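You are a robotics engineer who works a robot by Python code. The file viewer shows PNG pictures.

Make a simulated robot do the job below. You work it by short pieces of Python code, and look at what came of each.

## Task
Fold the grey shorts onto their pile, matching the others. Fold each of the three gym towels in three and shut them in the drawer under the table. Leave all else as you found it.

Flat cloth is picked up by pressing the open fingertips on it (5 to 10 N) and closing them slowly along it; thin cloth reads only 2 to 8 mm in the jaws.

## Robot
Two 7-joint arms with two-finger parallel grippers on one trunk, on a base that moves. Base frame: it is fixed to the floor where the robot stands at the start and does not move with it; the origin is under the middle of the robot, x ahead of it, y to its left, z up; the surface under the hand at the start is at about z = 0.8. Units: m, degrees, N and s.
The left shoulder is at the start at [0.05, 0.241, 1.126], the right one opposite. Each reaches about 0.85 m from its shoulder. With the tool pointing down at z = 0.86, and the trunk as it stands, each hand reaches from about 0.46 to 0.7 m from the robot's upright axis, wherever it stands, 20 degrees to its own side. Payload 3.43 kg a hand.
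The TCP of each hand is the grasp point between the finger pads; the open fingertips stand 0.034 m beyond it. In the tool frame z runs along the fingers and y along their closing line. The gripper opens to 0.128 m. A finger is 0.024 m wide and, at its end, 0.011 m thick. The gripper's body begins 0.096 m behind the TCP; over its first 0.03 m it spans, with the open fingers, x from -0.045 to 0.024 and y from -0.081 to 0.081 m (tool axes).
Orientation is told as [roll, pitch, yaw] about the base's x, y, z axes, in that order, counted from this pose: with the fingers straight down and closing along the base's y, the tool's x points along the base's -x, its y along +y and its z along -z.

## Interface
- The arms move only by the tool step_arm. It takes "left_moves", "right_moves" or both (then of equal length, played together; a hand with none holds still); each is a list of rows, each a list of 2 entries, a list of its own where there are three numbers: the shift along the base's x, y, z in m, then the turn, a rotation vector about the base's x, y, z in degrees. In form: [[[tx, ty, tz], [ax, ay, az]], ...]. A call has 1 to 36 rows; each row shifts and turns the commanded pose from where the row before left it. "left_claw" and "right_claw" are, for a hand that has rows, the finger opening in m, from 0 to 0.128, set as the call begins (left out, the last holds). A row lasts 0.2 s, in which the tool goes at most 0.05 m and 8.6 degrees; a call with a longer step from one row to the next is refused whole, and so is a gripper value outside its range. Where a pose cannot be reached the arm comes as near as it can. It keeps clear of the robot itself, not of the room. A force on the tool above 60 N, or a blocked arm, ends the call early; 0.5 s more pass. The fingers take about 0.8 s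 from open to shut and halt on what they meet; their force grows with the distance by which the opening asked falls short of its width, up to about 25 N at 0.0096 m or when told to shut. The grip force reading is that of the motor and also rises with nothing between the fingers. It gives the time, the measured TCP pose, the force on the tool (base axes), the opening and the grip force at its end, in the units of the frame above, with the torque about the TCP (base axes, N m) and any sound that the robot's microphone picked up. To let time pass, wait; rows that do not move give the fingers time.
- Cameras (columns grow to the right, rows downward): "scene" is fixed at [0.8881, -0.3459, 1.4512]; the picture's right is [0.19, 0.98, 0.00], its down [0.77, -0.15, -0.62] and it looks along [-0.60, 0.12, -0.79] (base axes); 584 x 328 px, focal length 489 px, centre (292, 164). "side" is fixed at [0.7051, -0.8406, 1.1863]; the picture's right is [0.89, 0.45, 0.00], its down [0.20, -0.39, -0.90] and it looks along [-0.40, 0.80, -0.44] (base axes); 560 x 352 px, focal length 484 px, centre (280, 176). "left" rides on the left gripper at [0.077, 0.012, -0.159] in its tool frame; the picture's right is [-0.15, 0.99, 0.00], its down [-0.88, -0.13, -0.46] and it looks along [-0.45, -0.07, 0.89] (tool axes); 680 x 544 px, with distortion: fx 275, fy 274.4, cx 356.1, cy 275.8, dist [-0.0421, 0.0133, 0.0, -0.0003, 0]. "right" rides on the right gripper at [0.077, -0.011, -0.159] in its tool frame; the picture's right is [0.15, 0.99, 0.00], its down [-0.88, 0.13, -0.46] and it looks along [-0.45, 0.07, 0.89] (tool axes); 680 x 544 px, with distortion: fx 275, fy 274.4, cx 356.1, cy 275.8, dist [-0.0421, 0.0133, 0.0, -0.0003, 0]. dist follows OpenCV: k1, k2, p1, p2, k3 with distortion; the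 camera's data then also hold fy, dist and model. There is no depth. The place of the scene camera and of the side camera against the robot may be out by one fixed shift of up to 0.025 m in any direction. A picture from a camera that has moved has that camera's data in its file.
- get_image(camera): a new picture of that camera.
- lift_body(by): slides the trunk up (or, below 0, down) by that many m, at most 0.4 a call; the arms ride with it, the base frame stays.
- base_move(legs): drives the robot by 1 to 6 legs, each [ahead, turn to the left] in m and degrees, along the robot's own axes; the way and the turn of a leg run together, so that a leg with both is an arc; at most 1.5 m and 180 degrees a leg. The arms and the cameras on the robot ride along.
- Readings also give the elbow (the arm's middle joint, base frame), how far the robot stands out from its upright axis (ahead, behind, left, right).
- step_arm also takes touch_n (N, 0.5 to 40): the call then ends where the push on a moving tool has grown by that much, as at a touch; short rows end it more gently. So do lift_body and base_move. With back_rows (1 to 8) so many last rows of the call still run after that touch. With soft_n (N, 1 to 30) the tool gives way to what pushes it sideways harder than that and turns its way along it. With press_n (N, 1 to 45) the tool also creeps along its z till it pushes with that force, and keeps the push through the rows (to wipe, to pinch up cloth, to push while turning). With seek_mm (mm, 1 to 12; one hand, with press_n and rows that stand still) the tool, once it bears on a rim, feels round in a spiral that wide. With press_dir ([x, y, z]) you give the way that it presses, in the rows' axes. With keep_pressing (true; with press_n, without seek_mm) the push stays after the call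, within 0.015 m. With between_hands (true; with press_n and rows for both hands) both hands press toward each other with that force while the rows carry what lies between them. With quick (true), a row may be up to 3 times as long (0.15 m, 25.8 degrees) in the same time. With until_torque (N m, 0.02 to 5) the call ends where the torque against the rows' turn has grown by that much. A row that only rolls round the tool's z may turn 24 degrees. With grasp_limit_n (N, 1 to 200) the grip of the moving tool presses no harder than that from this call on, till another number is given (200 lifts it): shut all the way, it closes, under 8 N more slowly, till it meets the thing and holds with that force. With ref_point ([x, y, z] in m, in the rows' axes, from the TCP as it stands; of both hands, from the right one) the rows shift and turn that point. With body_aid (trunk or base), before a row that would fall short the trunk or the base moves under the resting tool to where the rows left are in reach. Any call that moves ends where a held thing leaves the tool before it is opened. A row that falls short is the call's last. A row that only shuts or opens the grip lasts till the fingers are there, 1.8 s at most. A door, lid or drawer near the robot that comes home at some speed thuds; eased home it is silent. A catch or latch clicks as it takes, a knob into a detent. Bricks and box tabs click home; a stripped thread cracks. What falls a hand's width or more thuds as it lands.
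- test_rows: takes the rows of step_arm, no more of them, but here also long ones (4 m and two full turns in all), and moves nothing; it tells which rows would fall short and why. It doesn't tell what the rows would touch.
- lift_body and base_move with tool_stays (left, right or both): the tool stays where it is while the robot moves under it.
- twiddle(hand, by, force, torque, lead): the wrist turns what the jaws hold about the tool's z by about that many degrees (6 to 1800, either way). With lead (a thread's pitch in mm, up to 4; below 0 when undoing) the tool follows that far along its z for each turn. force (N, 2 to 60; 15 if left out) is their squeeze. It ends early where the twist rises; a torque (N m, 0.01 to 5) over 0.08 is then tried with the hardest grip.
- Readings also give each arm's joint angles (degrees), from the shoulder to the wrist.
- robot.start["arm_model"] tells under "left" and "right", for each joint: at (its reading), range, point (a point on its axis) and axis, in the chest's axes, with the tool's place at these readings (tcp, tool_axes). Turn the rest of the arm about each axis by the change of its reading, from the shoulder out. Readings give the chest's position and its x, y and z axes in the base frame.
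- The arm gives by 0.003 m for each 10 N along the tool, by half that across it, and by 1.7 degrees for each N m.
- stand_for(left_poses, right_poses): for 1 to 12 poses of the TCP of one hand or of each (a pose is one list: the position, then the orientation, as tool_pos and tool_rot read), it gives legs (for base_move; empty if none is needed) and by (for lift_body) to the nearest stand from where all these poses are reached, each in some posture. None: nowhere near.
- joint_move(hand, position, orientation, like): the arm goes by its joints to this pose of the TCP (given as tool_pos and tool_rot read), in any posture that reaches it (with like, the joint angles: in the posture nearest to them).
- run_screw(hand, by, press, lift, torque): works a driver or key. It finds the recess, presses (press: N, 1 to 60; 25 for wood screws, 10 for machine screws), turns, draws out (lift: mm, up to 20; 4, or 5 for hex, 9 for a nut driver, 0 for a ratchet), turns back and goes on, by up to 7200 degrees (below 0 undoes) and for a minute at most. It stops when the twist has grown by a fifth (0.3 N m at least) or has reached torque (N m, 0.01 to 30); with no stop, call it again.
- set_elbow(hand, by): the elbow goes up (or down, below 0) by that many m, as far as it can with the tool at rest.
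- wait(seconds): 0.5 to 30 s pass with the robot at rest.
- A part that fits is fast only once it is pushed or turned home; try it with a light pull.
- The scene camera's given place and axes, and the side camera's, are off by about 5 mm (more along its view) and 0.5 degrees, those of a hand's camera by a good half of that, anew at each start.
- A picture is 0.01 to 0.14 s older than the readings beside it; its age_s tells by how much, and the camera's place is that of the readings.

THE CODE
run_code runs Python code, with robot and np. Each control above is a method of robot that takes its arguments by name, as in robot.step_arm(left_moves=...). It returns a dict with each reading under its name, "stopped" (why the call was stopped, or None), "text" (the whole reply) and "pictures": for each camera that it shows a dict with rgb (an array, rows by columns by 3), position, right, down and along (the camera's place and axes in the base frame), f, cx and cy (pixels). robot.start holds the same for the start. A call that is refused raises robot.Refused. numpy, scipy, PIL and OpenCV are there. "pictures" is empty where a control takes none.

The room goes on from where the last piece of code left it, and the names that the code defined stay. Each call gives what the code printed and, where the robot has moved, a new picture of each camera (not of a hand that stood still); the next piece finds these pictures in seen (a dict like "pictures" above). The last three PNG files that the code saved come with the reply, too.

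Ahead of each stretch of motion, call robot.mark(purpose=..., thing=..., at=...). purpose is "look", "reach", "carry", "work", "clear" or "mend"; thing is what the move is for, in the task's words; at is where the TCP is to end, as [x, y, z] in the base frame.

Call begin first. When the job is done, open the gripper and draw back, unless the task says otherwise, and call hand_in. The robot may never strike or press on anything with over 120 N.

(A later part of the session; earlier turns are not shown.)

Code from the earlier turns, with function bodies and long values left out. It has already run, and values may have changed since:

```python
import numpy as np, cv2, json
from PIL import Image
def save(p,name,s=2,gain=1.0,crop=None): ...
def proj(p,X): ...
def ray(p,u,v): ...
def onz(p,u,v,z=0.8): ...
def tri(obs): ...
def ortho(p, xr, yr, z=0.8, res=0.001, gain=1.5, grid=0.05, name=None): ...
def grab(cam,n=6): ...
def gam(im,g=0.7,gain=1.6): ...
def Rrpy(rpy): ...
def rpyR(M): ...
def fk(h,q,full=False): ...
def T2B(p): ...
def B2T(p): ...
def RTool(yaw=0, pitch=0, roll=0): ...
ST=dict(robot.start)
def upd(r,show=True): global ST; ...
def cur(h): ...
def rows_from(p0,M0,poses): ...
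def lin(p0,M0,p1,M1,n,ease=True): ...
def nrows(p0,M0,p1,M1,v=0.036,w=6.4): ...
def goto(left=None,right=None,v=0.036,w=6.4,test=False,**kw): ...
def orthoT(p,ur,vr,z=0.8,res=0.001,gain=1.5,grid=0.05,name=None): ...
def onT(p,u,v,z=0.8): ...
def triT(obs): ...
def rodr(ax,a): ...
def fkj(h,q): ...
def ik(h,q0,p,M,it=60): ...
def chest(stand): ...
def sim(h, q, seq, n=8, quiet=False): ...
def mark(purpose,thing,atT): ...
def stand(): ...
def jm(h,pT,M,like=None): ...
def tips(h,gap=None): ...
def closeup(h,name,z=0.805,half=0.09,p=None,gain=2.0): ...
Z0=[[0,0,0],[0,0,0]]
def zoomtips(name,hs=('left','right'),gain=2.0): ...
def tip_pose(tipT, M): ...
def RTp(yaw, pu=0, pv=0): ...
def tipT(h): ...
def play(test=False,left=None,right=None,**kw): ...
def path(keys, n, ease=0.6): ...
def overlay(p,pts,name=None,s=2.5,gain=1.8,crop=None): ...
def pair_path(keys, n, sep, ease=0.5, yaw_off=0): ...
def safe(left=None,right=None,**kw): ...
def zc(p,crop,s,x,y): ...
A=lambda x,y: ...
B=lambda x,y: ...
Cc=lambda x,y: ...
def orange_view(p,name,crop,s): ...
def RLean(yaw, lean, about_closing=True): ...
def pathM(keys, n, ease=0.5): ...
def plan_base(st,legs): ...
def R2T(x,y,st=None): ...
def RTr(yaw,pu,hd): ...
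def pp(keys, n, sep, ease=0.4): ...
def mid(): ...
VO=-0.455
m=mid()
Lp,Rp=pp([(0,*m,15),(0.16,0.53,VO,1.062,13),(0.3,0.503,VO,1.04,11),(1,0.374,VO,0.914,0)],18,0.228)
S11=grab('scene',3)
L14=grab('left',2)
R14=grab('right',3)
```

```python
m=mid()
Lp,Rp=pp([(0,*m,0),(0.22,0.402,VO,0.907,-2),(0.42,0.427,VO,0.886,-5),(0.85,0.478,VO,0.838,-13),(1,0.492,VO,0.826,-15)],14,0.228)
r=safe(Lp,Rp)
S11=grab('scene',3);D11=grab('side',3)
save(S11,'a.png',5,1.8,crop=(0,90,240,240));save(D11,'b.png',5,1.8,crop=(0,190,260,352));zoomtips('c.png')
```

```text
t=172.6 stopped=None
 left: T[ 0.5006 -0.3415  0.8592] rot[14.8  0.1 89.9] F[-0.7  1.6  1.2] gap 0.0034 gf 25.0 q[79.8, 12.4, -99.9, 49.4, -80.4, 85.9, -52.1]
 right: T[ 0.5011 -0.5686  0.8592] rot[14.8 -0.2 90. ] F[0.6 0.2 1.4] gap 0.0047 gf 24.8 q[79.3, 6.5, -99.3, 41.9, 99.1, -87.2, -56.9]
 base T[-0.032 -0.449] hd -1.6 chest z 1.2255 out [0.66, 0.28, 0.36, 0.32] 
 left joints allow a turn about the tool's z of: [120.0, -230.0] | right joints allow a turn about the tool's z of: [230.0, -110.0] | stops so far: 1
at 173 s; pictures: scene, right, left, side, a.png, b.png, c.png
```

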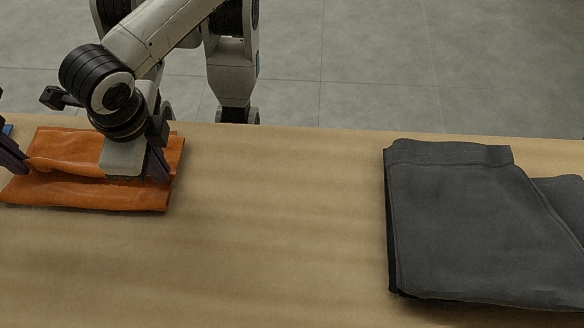

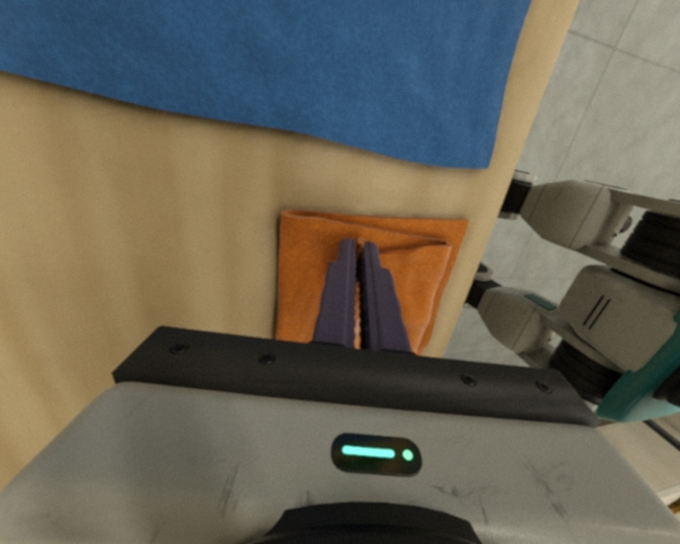

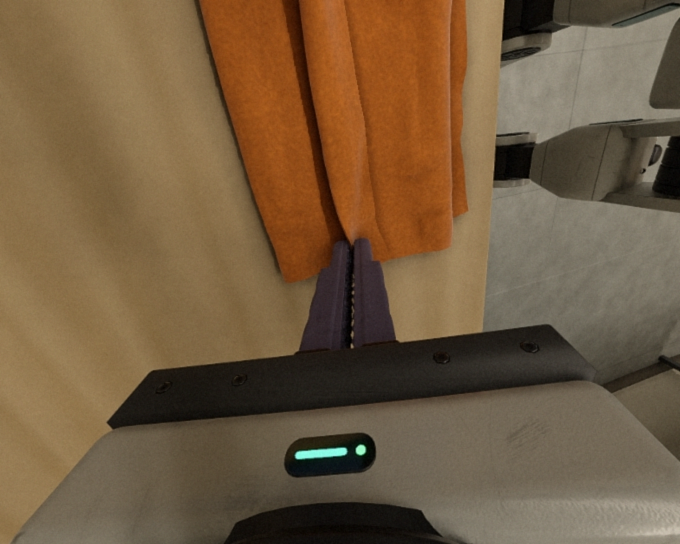

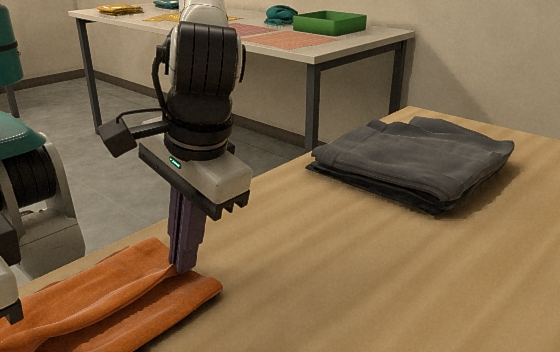

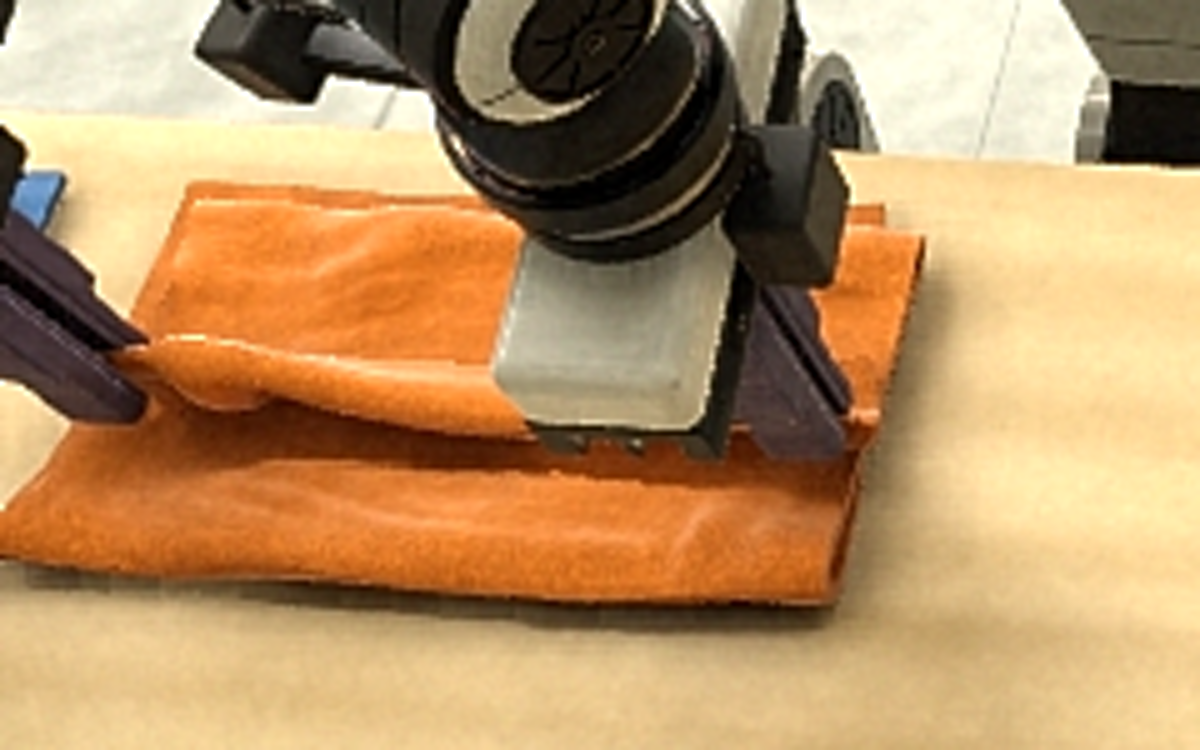

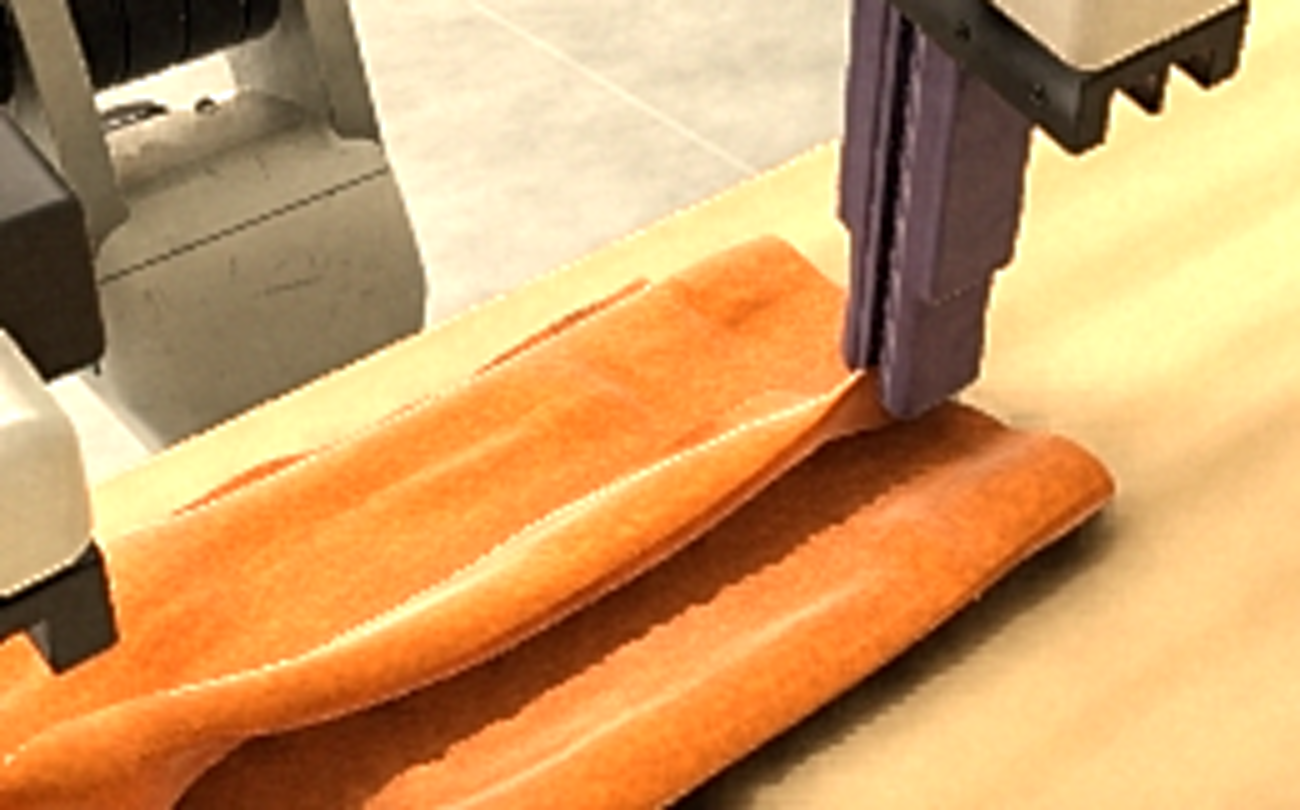

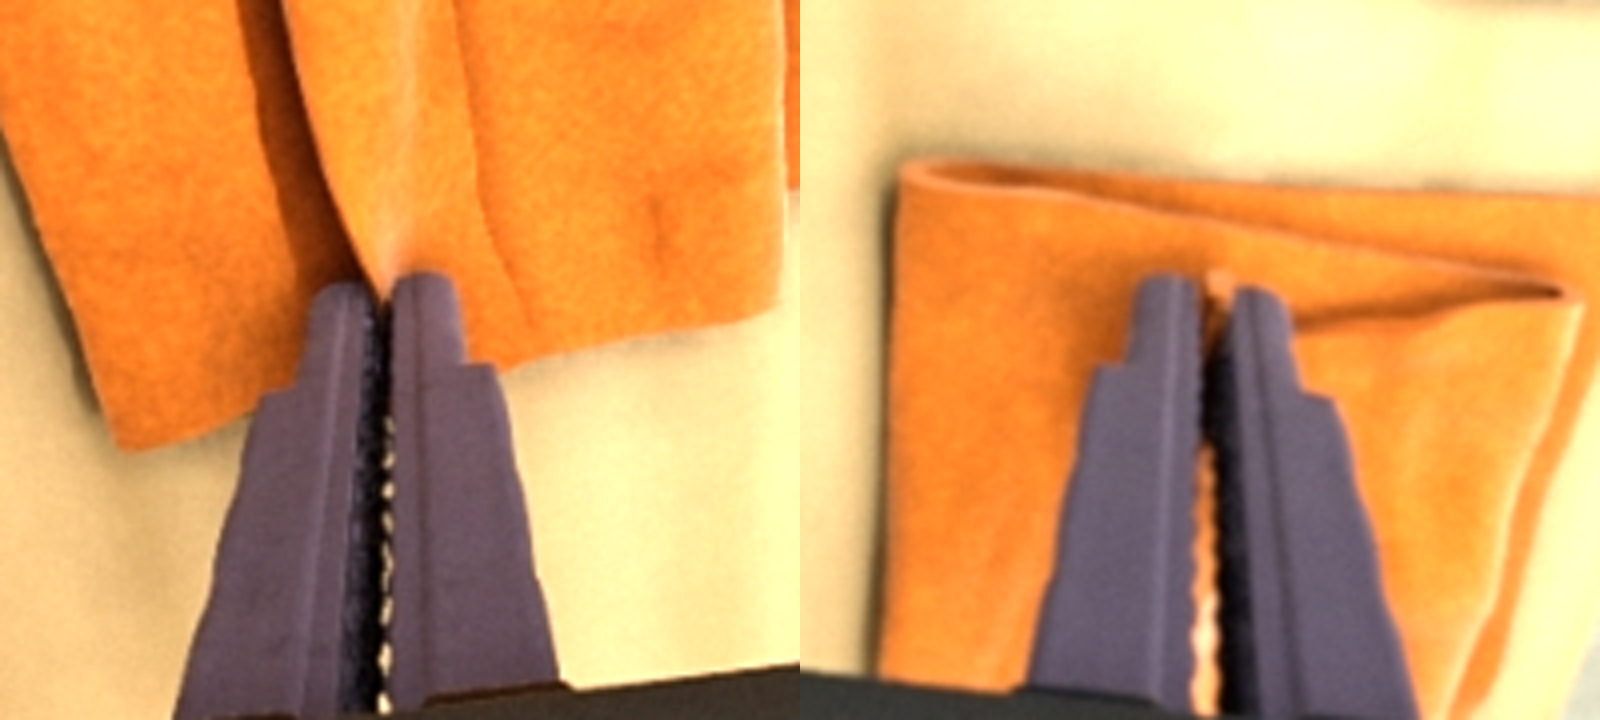

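```python
m=mid()
mark('work','orange gym towel',[0.60,-0.55,0.85])
l=tipT('left');rr=tipT('right')
Lp=path([(0,*l,90,-15,0),(0.3,l[0],l[1],l[2]+0.003,90,-11,0),(1,0.478,-0.352,0.822,90,5,0)],8)
Rp=path([(0,*rr,90,-15,0),(0.3,rr[0],rr[1],rr[2]+0.003,90,-11,0),(1,0.478,-0.548,0.822,90,5,0)],8)
r=safe(Lp,Rp,left_claw=0.075,right_claw=0.075)
S11=grab('scene',3);D11=grab('side',3)
save(S11,'a.png',5,1.8,crop=(0,90,240,240));save(D11,'b.png',5,1.8,crop=(0,190,260,352));zoomtips('c.png',gain=1.7)
```

```text
t=174.7 stopped=None
 left: T[ 0.4756 -0.3516  0.8558] rot[-5.   0.  90.3] F[-0.4  1.1 -0.9] gap 0.0749 gf 0.1 q[84.4, 24.7, -106.8, 85.6, -98.7, 68.4, -23.9]
 right: T[ 0.475  -0.5481  0.8556] rot[-4.7  0.3 90. ] F[ 1.1 -0.5  0.9] gap 0.075 gf 0.0 q[83.9, 19.3, -106.2, 80.9, 82.4, -69.2, -27.3]
 base T[-0.032 -0.449] hd -1.6 chest z 1.226 out [0.57, 0.28, 0.42, 0.4] 
 left joints allow a turn about the tool's z of: [140.0, -200.0] | right joints allow a turn about the tool's z of: [200.0, -140.0] | stops so far: 1
at 175 s; pictures: scene, right, left, side, a.png, b.png, c.png
```

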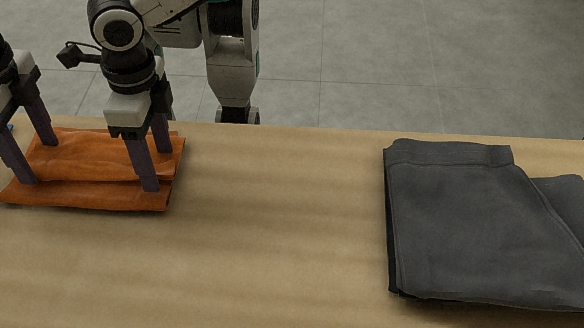

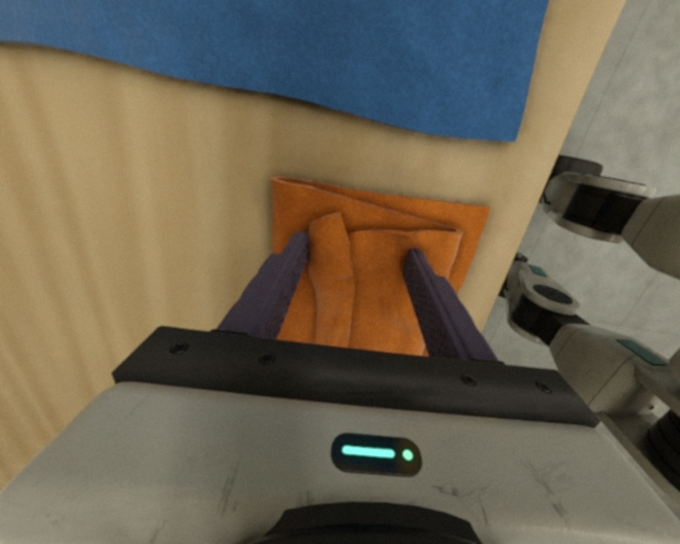

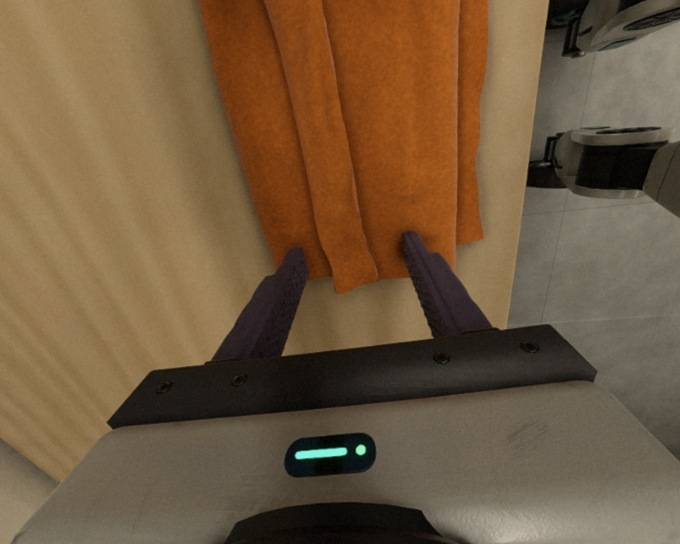

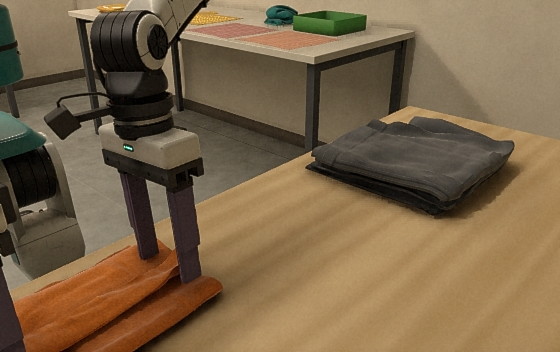

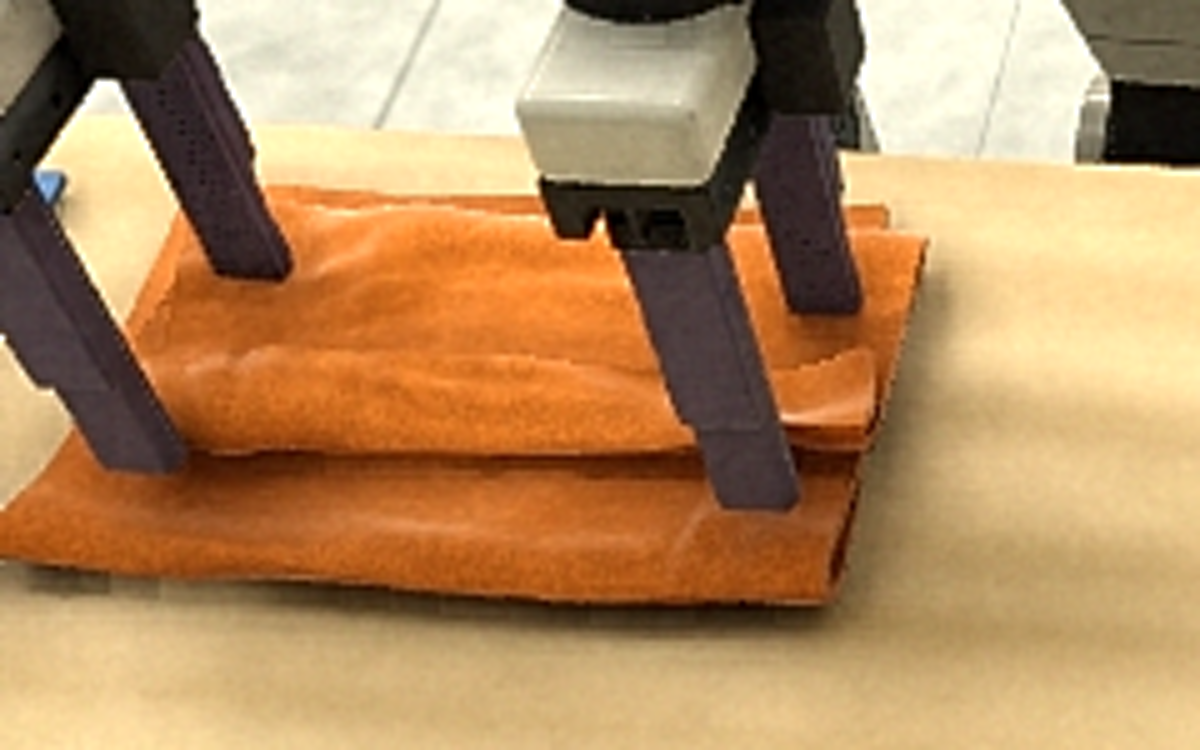

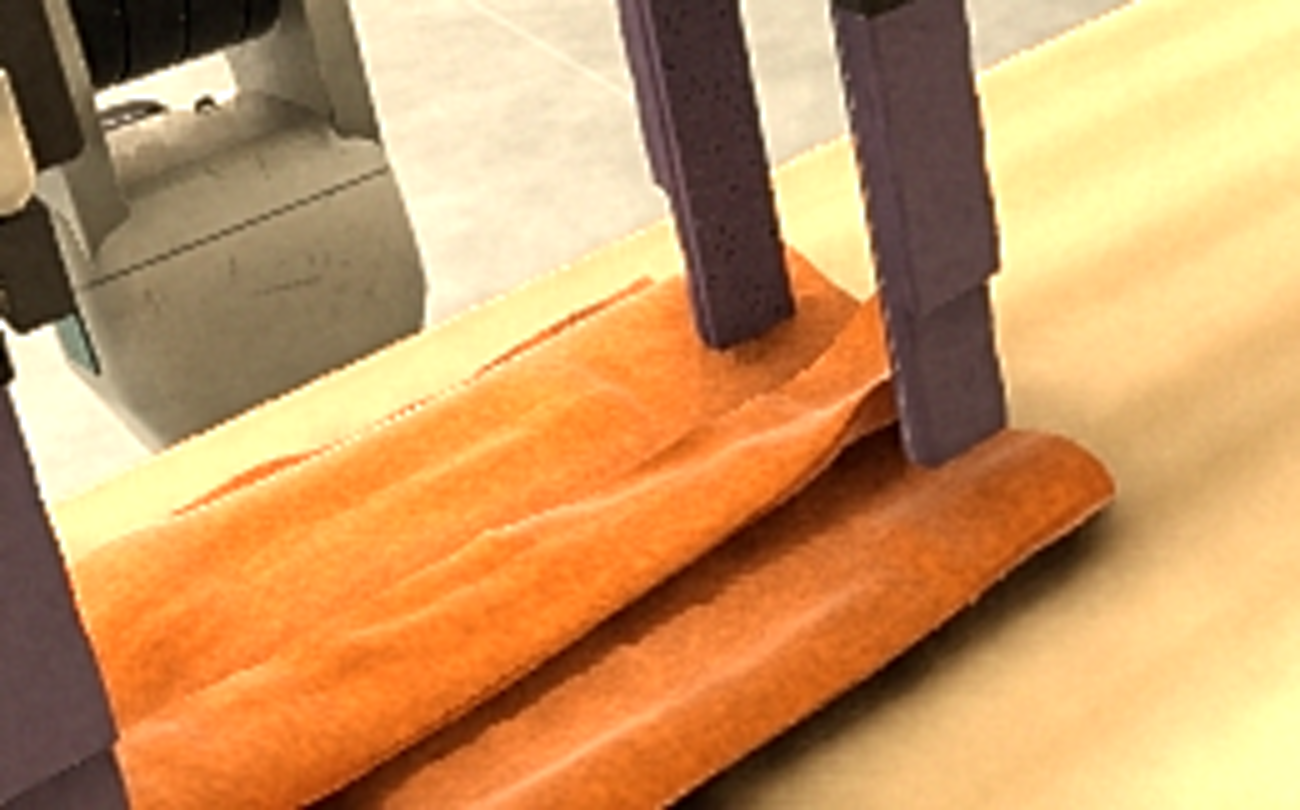

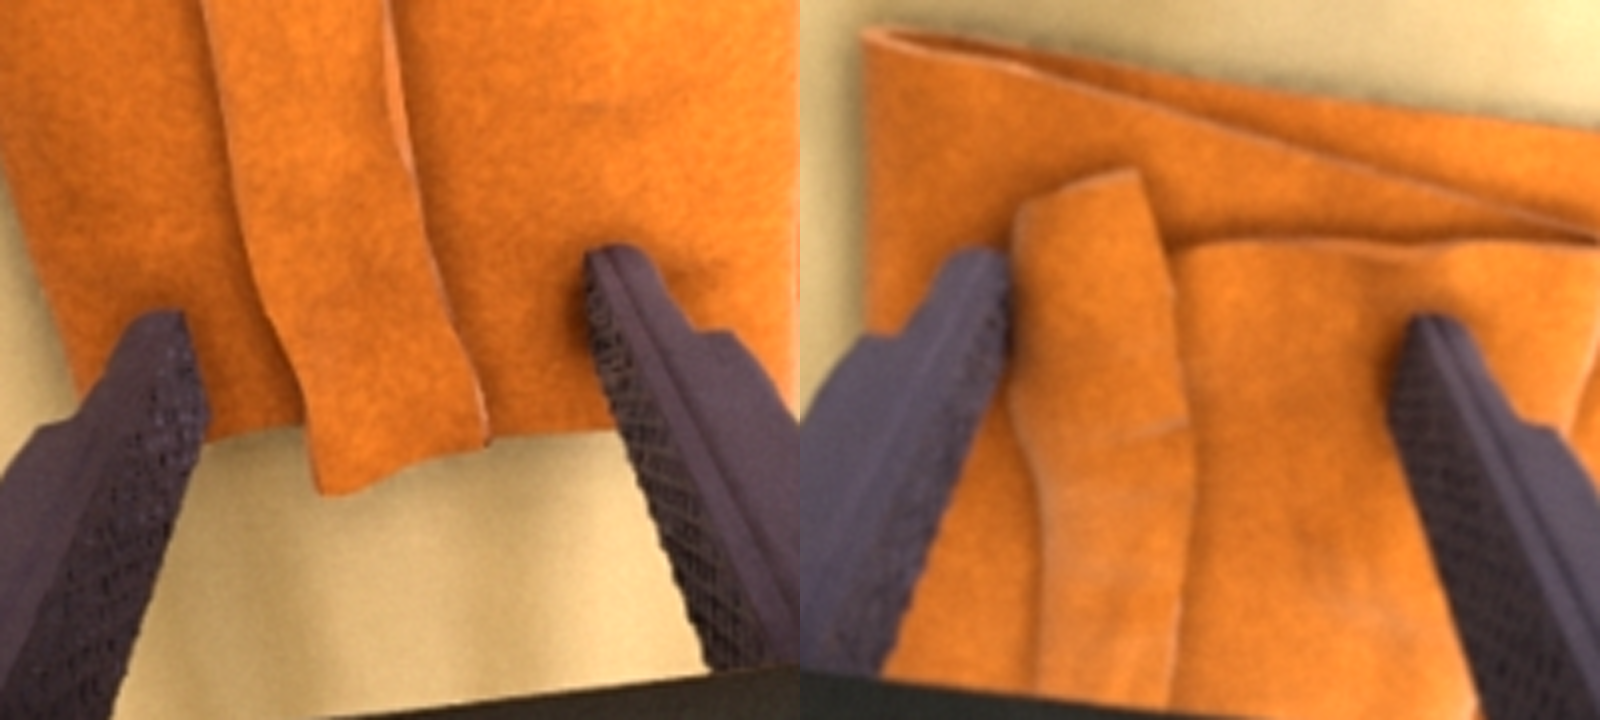

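```python
l=tipT('left');rr=tipT('right')
def sw(p0,v): return [(0,*p0,90,5,0),(0.15,0.486,v,0.820,90,10,0),(0.55,0.548,v,0.8205,90,10,0),(0.85,0.592,v,0.828,90,10,0),(1,0.60,v,0.85,90,10,0)]
r=safe(path(sw(l,-0.36),18,0.2),path(sw(rr,-0.542),18,0.2))
S11=grab('scene',3);D11=grab('side',3)
save(S11,'a.png',5,1.8,crop=(0,90,240,240));save(D11,'b.png',5,1.8,crop=(0,190,260,352))
```

```text
t=178.8 stopped=None
 left: T[ 0.5941 -0.3607  0.8841] rot[-9.9  0.1 89.9] F[-0.8  1.6 -1.8] gap 0.0749 gf 0.1 q[83.8, 12.0, -101.9, 53.6, -94.3, 68.8, -44.3]
 right: T[ 0.5941 -0.5425  0.8837] rot[-10.1   0.   89.9] F[ 1.3 -0.2  0.3] gap 0.075 gf 0.0 q[82.8, 5.7, -100.7, 46.7, 85.7, -69.1, -48.4]
 base T[-0.032 -0.449] hd -1.6 chest z 1.226 out [0.69, 0.28, 0.36, 0.32] 
 left joints allow a turn about the tool's z of: [120.0, -210.0] | right joints allow a turn about the tool's z of: [220.0, -120.0] | stops so far: 1
at 179 s; pictures: scene, right, left, side, a.png, b.png
```

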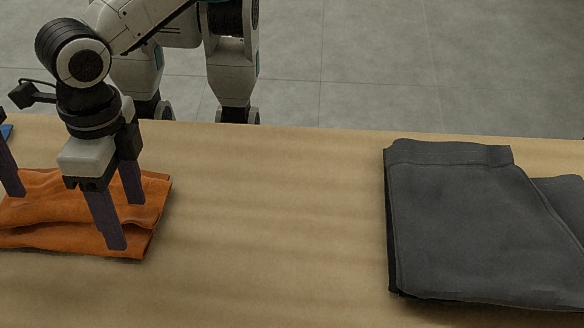

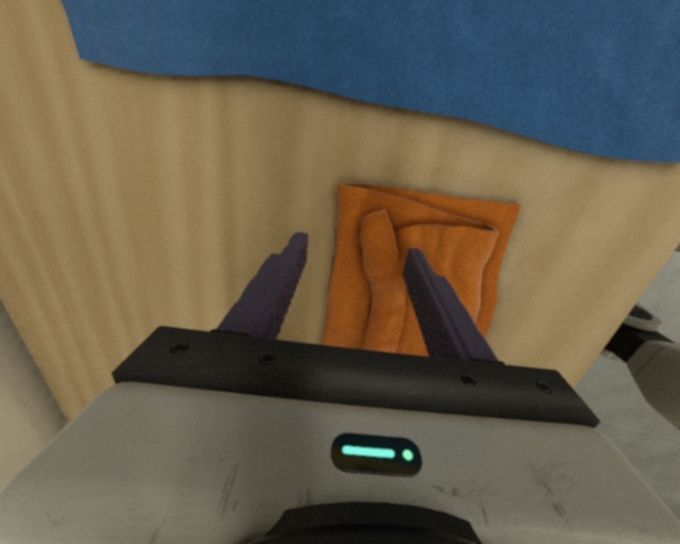

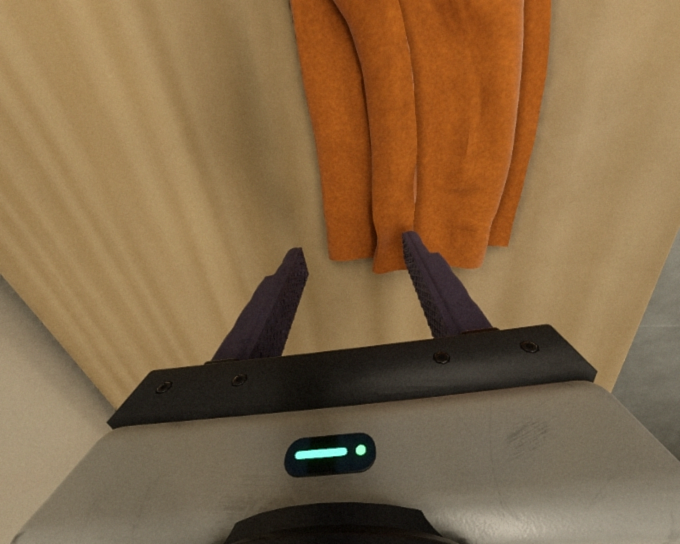

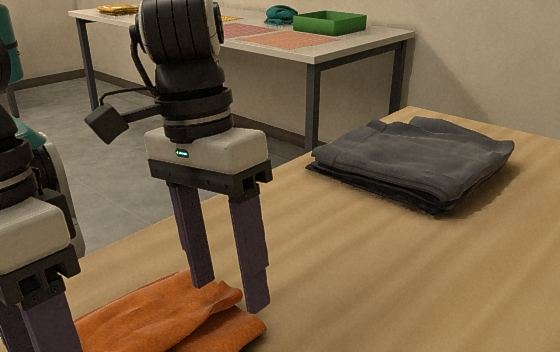

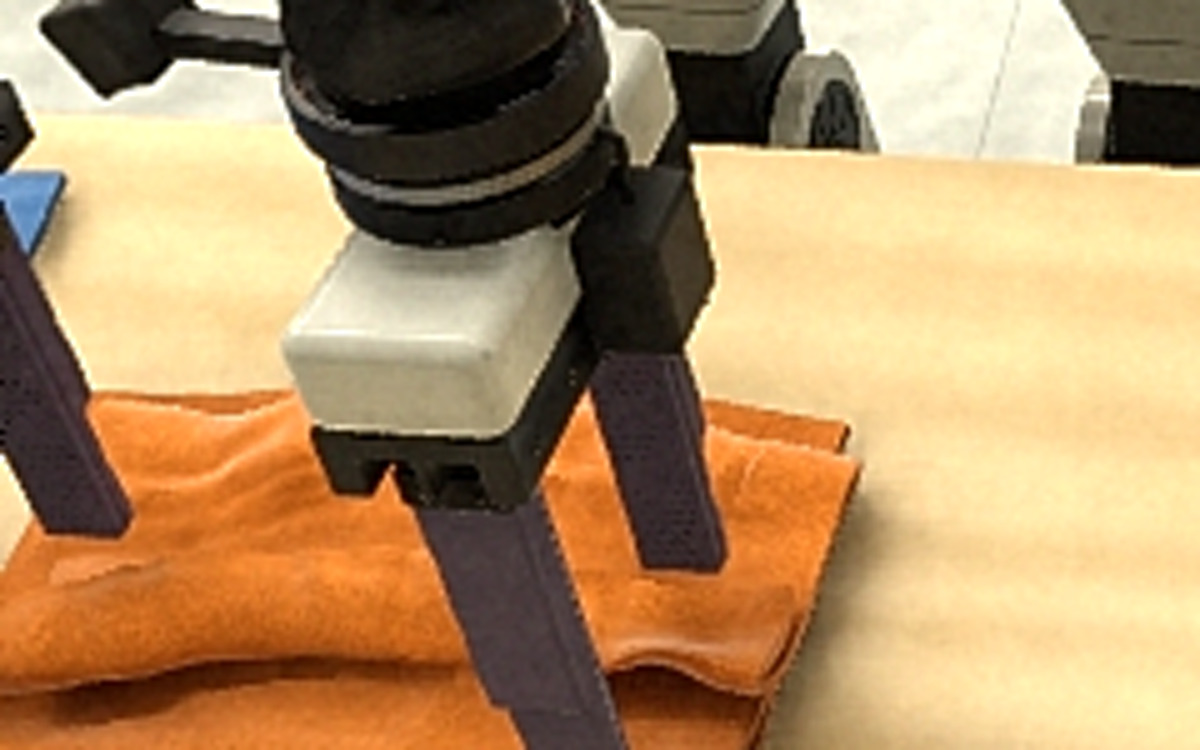

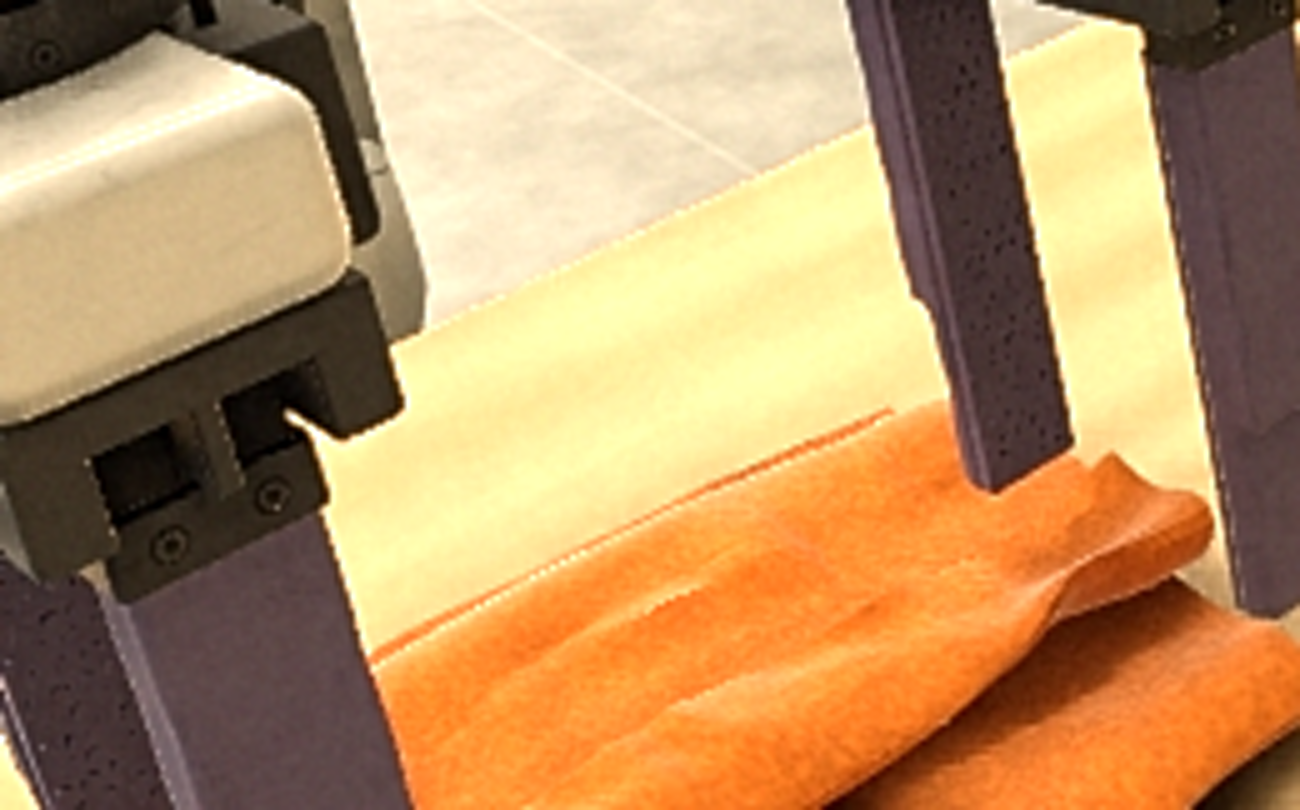

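```python
L15=grab('left',4);R15=grab('right',4)
a=orthoT(L15,(0.44,0.68),(-0.62,-0.30),z=0.818,res=0.0004,gain=1.7,grid=0.02)
b=orthoT(R15,(0.44,0.68),(-0.62,-0.30),z=0.818,res=0.0004,gain=1.7,grid=0.02)
Image.fromarray(np.hstack([a,b])).save('a.png')
orthoT(S11,(0.44,0.68),(-0.62,-0.30),z=0.818,res=0.0004,gain=1.7,grid=0.02,name='b.png')
print('flap left fold corner',triT([(L15,375,272),(D11,242,298)]))
print('fold2 left corner',triT([(L15,484,266),(S11,171,182)]))
print('fold1 left corner',triT([(L15,330,260),(S11,141,260),(D11,267,327)]))
```

```text
flap left fold corner (array([ 0.589 , -0.3419,  0.8369]), [array([ 1.4, -7. ]), array([ 4.1, -3.6])])
fold2 left corner (array([ 0.503 , -0.3281,  0.8212]), [array([-0.8, -0.4]), array([ 0.2, -0.4])])
fold1 left corner (array([ 0.6327, -0.3448,  0.8174]), [array([ 0.6, -4.4]), array([-0.1, -4.3]), array([7. , 1.2])])
at 179 s; pictures: a.png, b.png
```

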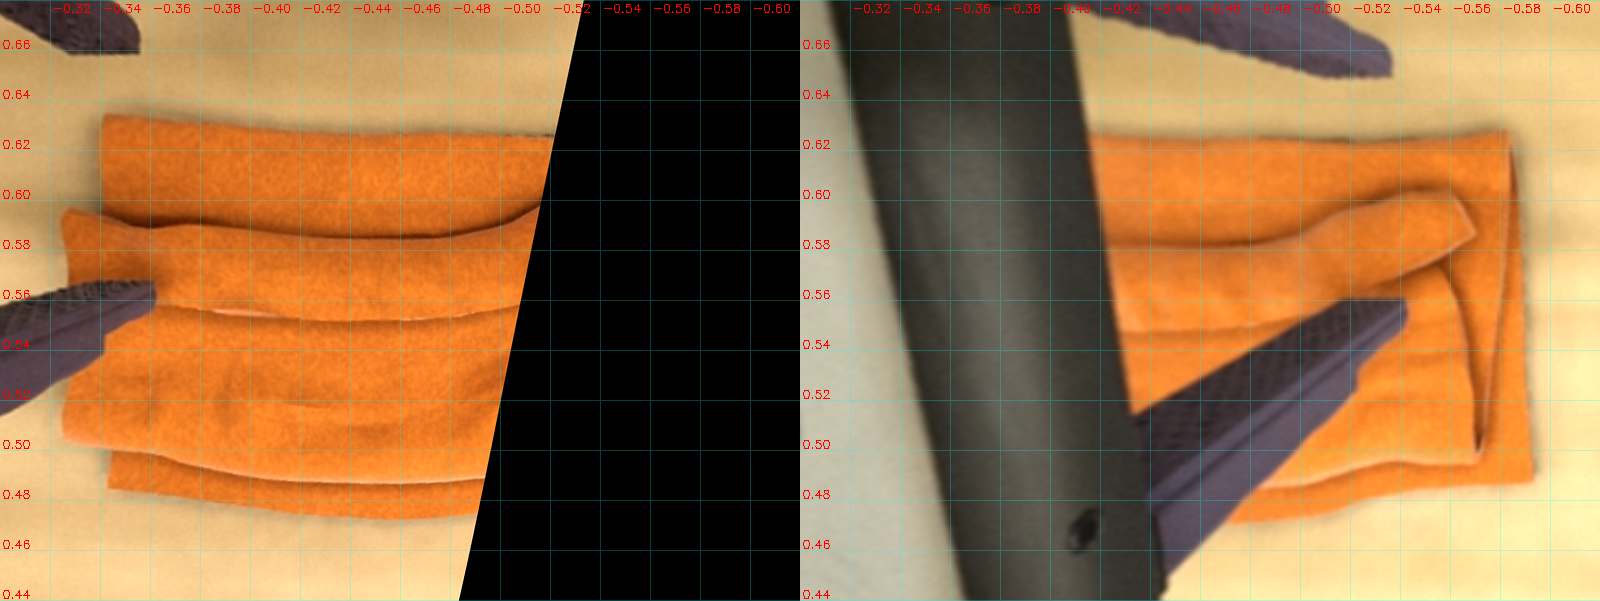

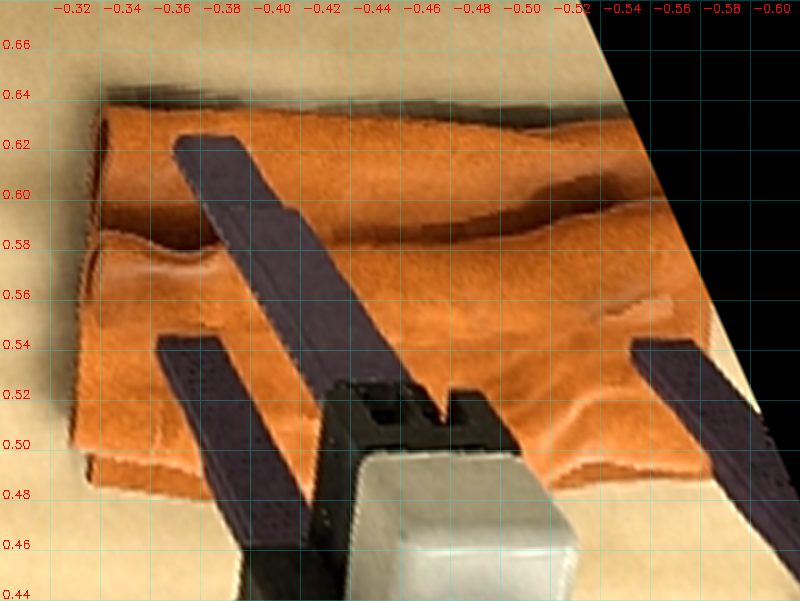

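```python
mark('mend','orange gym towel',[0.558,-0.525,0.848])
l=tipT('left');rr=tipT('right')
Lp=path([(0,*l,90,10,0),(0.55,0.556,-0.371,0.846,90,1,0),(1,0.553,-0.372,0.821,90,0,0)],8)
Rp=path([(0,*rr,90,10,0),(0.55,0.561,-0.526,0.846,90,1,0),(1,0.558,-0.525,0.821,90,0,0)],8)
r=safe(Lp,Rp,left_claw=0.017,right_claw=0.017)
r=upd(robot.step_arm(left_moves=[Z0]*8,right_moves=[Z0]*8,press_n=5))
zoomtips('a.png',gain=1.7)
```

```text
t=180.7 stopped=None
 left: T[ 0.553  -0.3714  0.8547] rot[-0.1  0.  89.9] F[-0.3  1.7 -0.2] gap 0.0173 gf 0.1 q[80.4, 9.3, -100.9, 49.8, -89.3, 74.3, -47.0]
 right: T[ 0.5578 -0.5253  0.8547] rot[-0.2 -0.4 90.3] F[ 0.9 -0.1  0.9] gap 0.0175 gf 0.1 q[78.7, 0.6, -98.0, 38.2, 89.5, -75.7, -53.7]
 base T[-0.032 -0.449] hd -1.6 chest z 1.226 out [0.66, 0.28, 0.34, 0.29] 
 left joints allow a turn about the tool's z of: [120.0, -220.0] | right joints allow a turn about the tool's z of: [220.0, -110.0] | stops so far: 1
t=182.5 stopped=None
 left: T[ 0.5532 -0.3718  0.8484] rot[-0.3  0.1 89.9] F[-1.5  1.1  3.4] gap 0.0173 gf 0.1 q[79.8, 8.9, -101.0, 48.9, -89.6, 73.6, -47.4]
 right: T[ 0.558  -0.5252  0.8496] rot[ 0.1 -0.4 90.4] F[ 1.8 -0.1  3.4] gap 0.0175 gf 0.6 q[78.0, -0.4, -97.8, 35.9, 89.5, -75.7, -55.0]
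 base T[-0.032 -0.449] hd -1.6 chest z 1.226 out [0.66, 0.28, 0.34, 0.29] 
 left joints allow a turn about the tool's z of: [120.0, -220.0] | right joints allow a turn about the tool's z of: [220.0, -110.0] | stops so far: 1
at 183 s; pictures: scene, right, left, side, a.png
```

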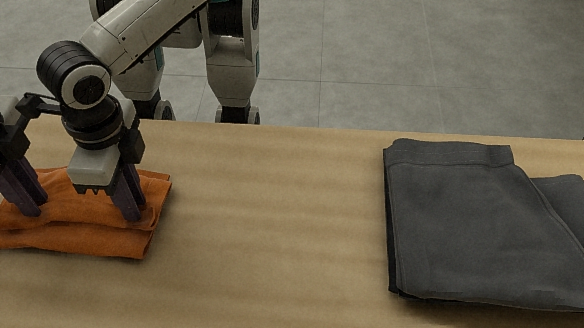

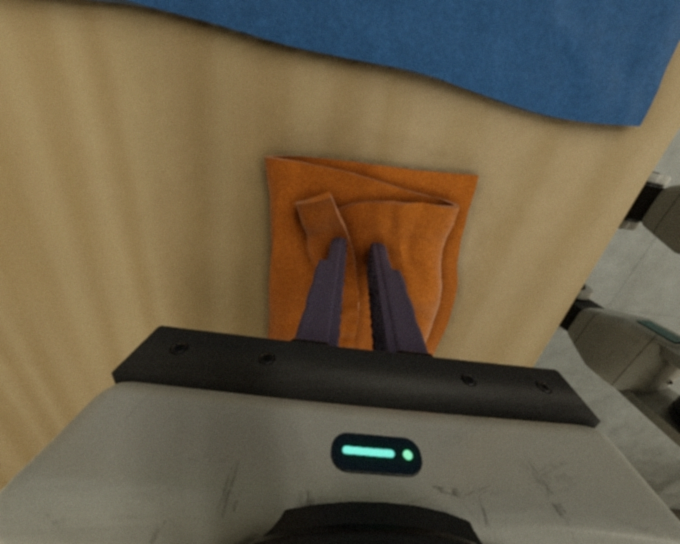

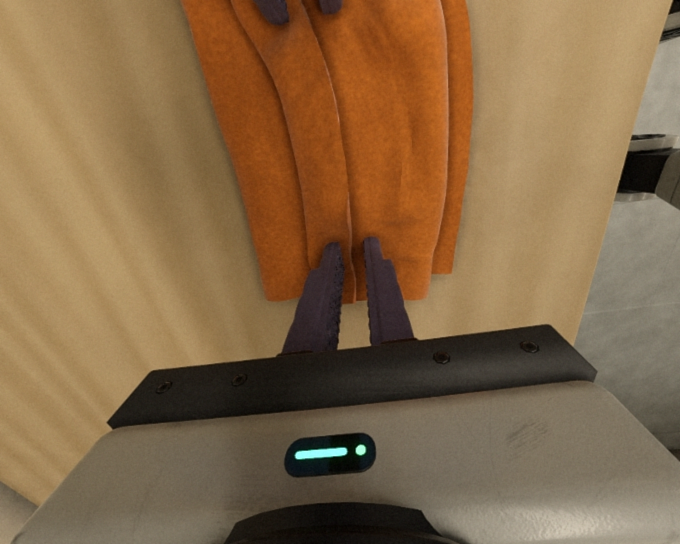

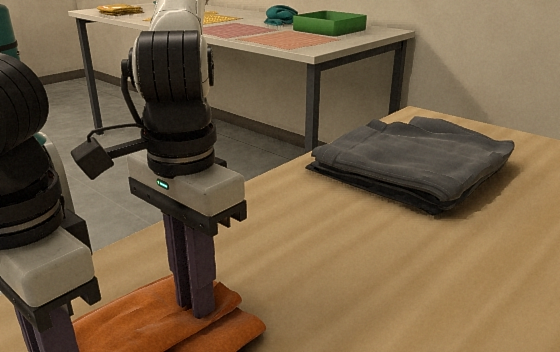

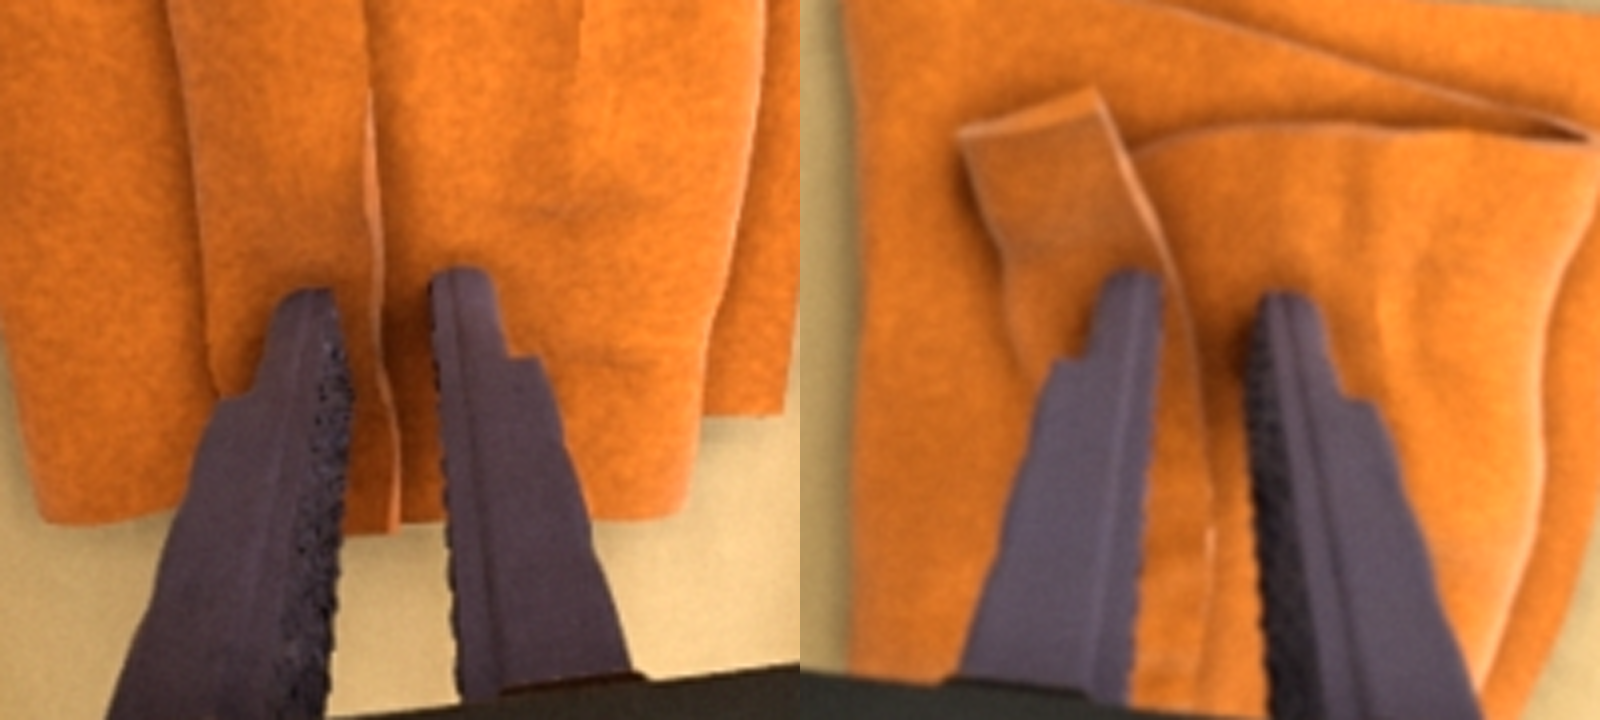

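```python
def lean_rows(h,a0,a1,n,du=0.0):
    t=tipT(h); P=[tip_pose(t+[du*i/n,0,0],RTp(90,a0+(a1-a0)*i/n,0)) for i in range(n+1)]
    return rows_from(*P[0],P[1:])
def both(f,**kw): return upd(robot.step_arm(left_moves=f('left'),right_moves=f('right'),**kw),show=False)
both(lambda h:lean_rows(h,0,9,3)+[Z0]*4,press_n=6,press_dir=[0,0,-1])
print(tipT('left'),tipT('right'),ST['left_contact_force'],ST['right_contact_force'])
both(lambda h:lean_rows(h,9,6,2),press_n=6,press_dir=[0,0,-1],left_claw=0.035,right_claw=0.035)
r=both(lambda h:lean_rows(h,6,4.5,2),press_n=6,press_dir=[0,0,-1],left_claw=0.055,right_claw=0.055);upd(r)
zoomtips('a.png',gain=1.7)
```

```text
[ 0.55262478 -0.3718921   0.81272839] [ 0.55800888 -0.52473273  0.81333783] [-1.0, 3.1, 5.6] [1.5, -1.4, 4.8]
t=186.0 stopped=None
 left: T[ 0.5514 -0.3723  0.8462] rot[-4.7 -0.2 90. ] F[0.7 1.9 5.7] gap 0.0547 gf 0.0 q[80.5, 12.0, -102.8, 57.1, -93.8, 69.6, -40.8]
 right: T[ 0.5564 -0.5249  0.8468] rot[-4.9 -0.2 90.2] F[ 1.7 -0.8  5.7] gap 0.054 gf 0.0 q[78.5, 4.7, -99.2, 48.1, 84.7, -71.1, -46.4]
 base T[-0.032 -0.449] hd -1.6 chest z 1.226 out [0.65, 0.28, 0.36, 0.32] 
 left joints allow a turn about the tool's z of: [130.0, -210.0] | right joints allow a turn about the tool's z of: [220.0, -120.0] | stops so far: 1
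at 186 s; pictures: scene, right, left, side, a.png
```

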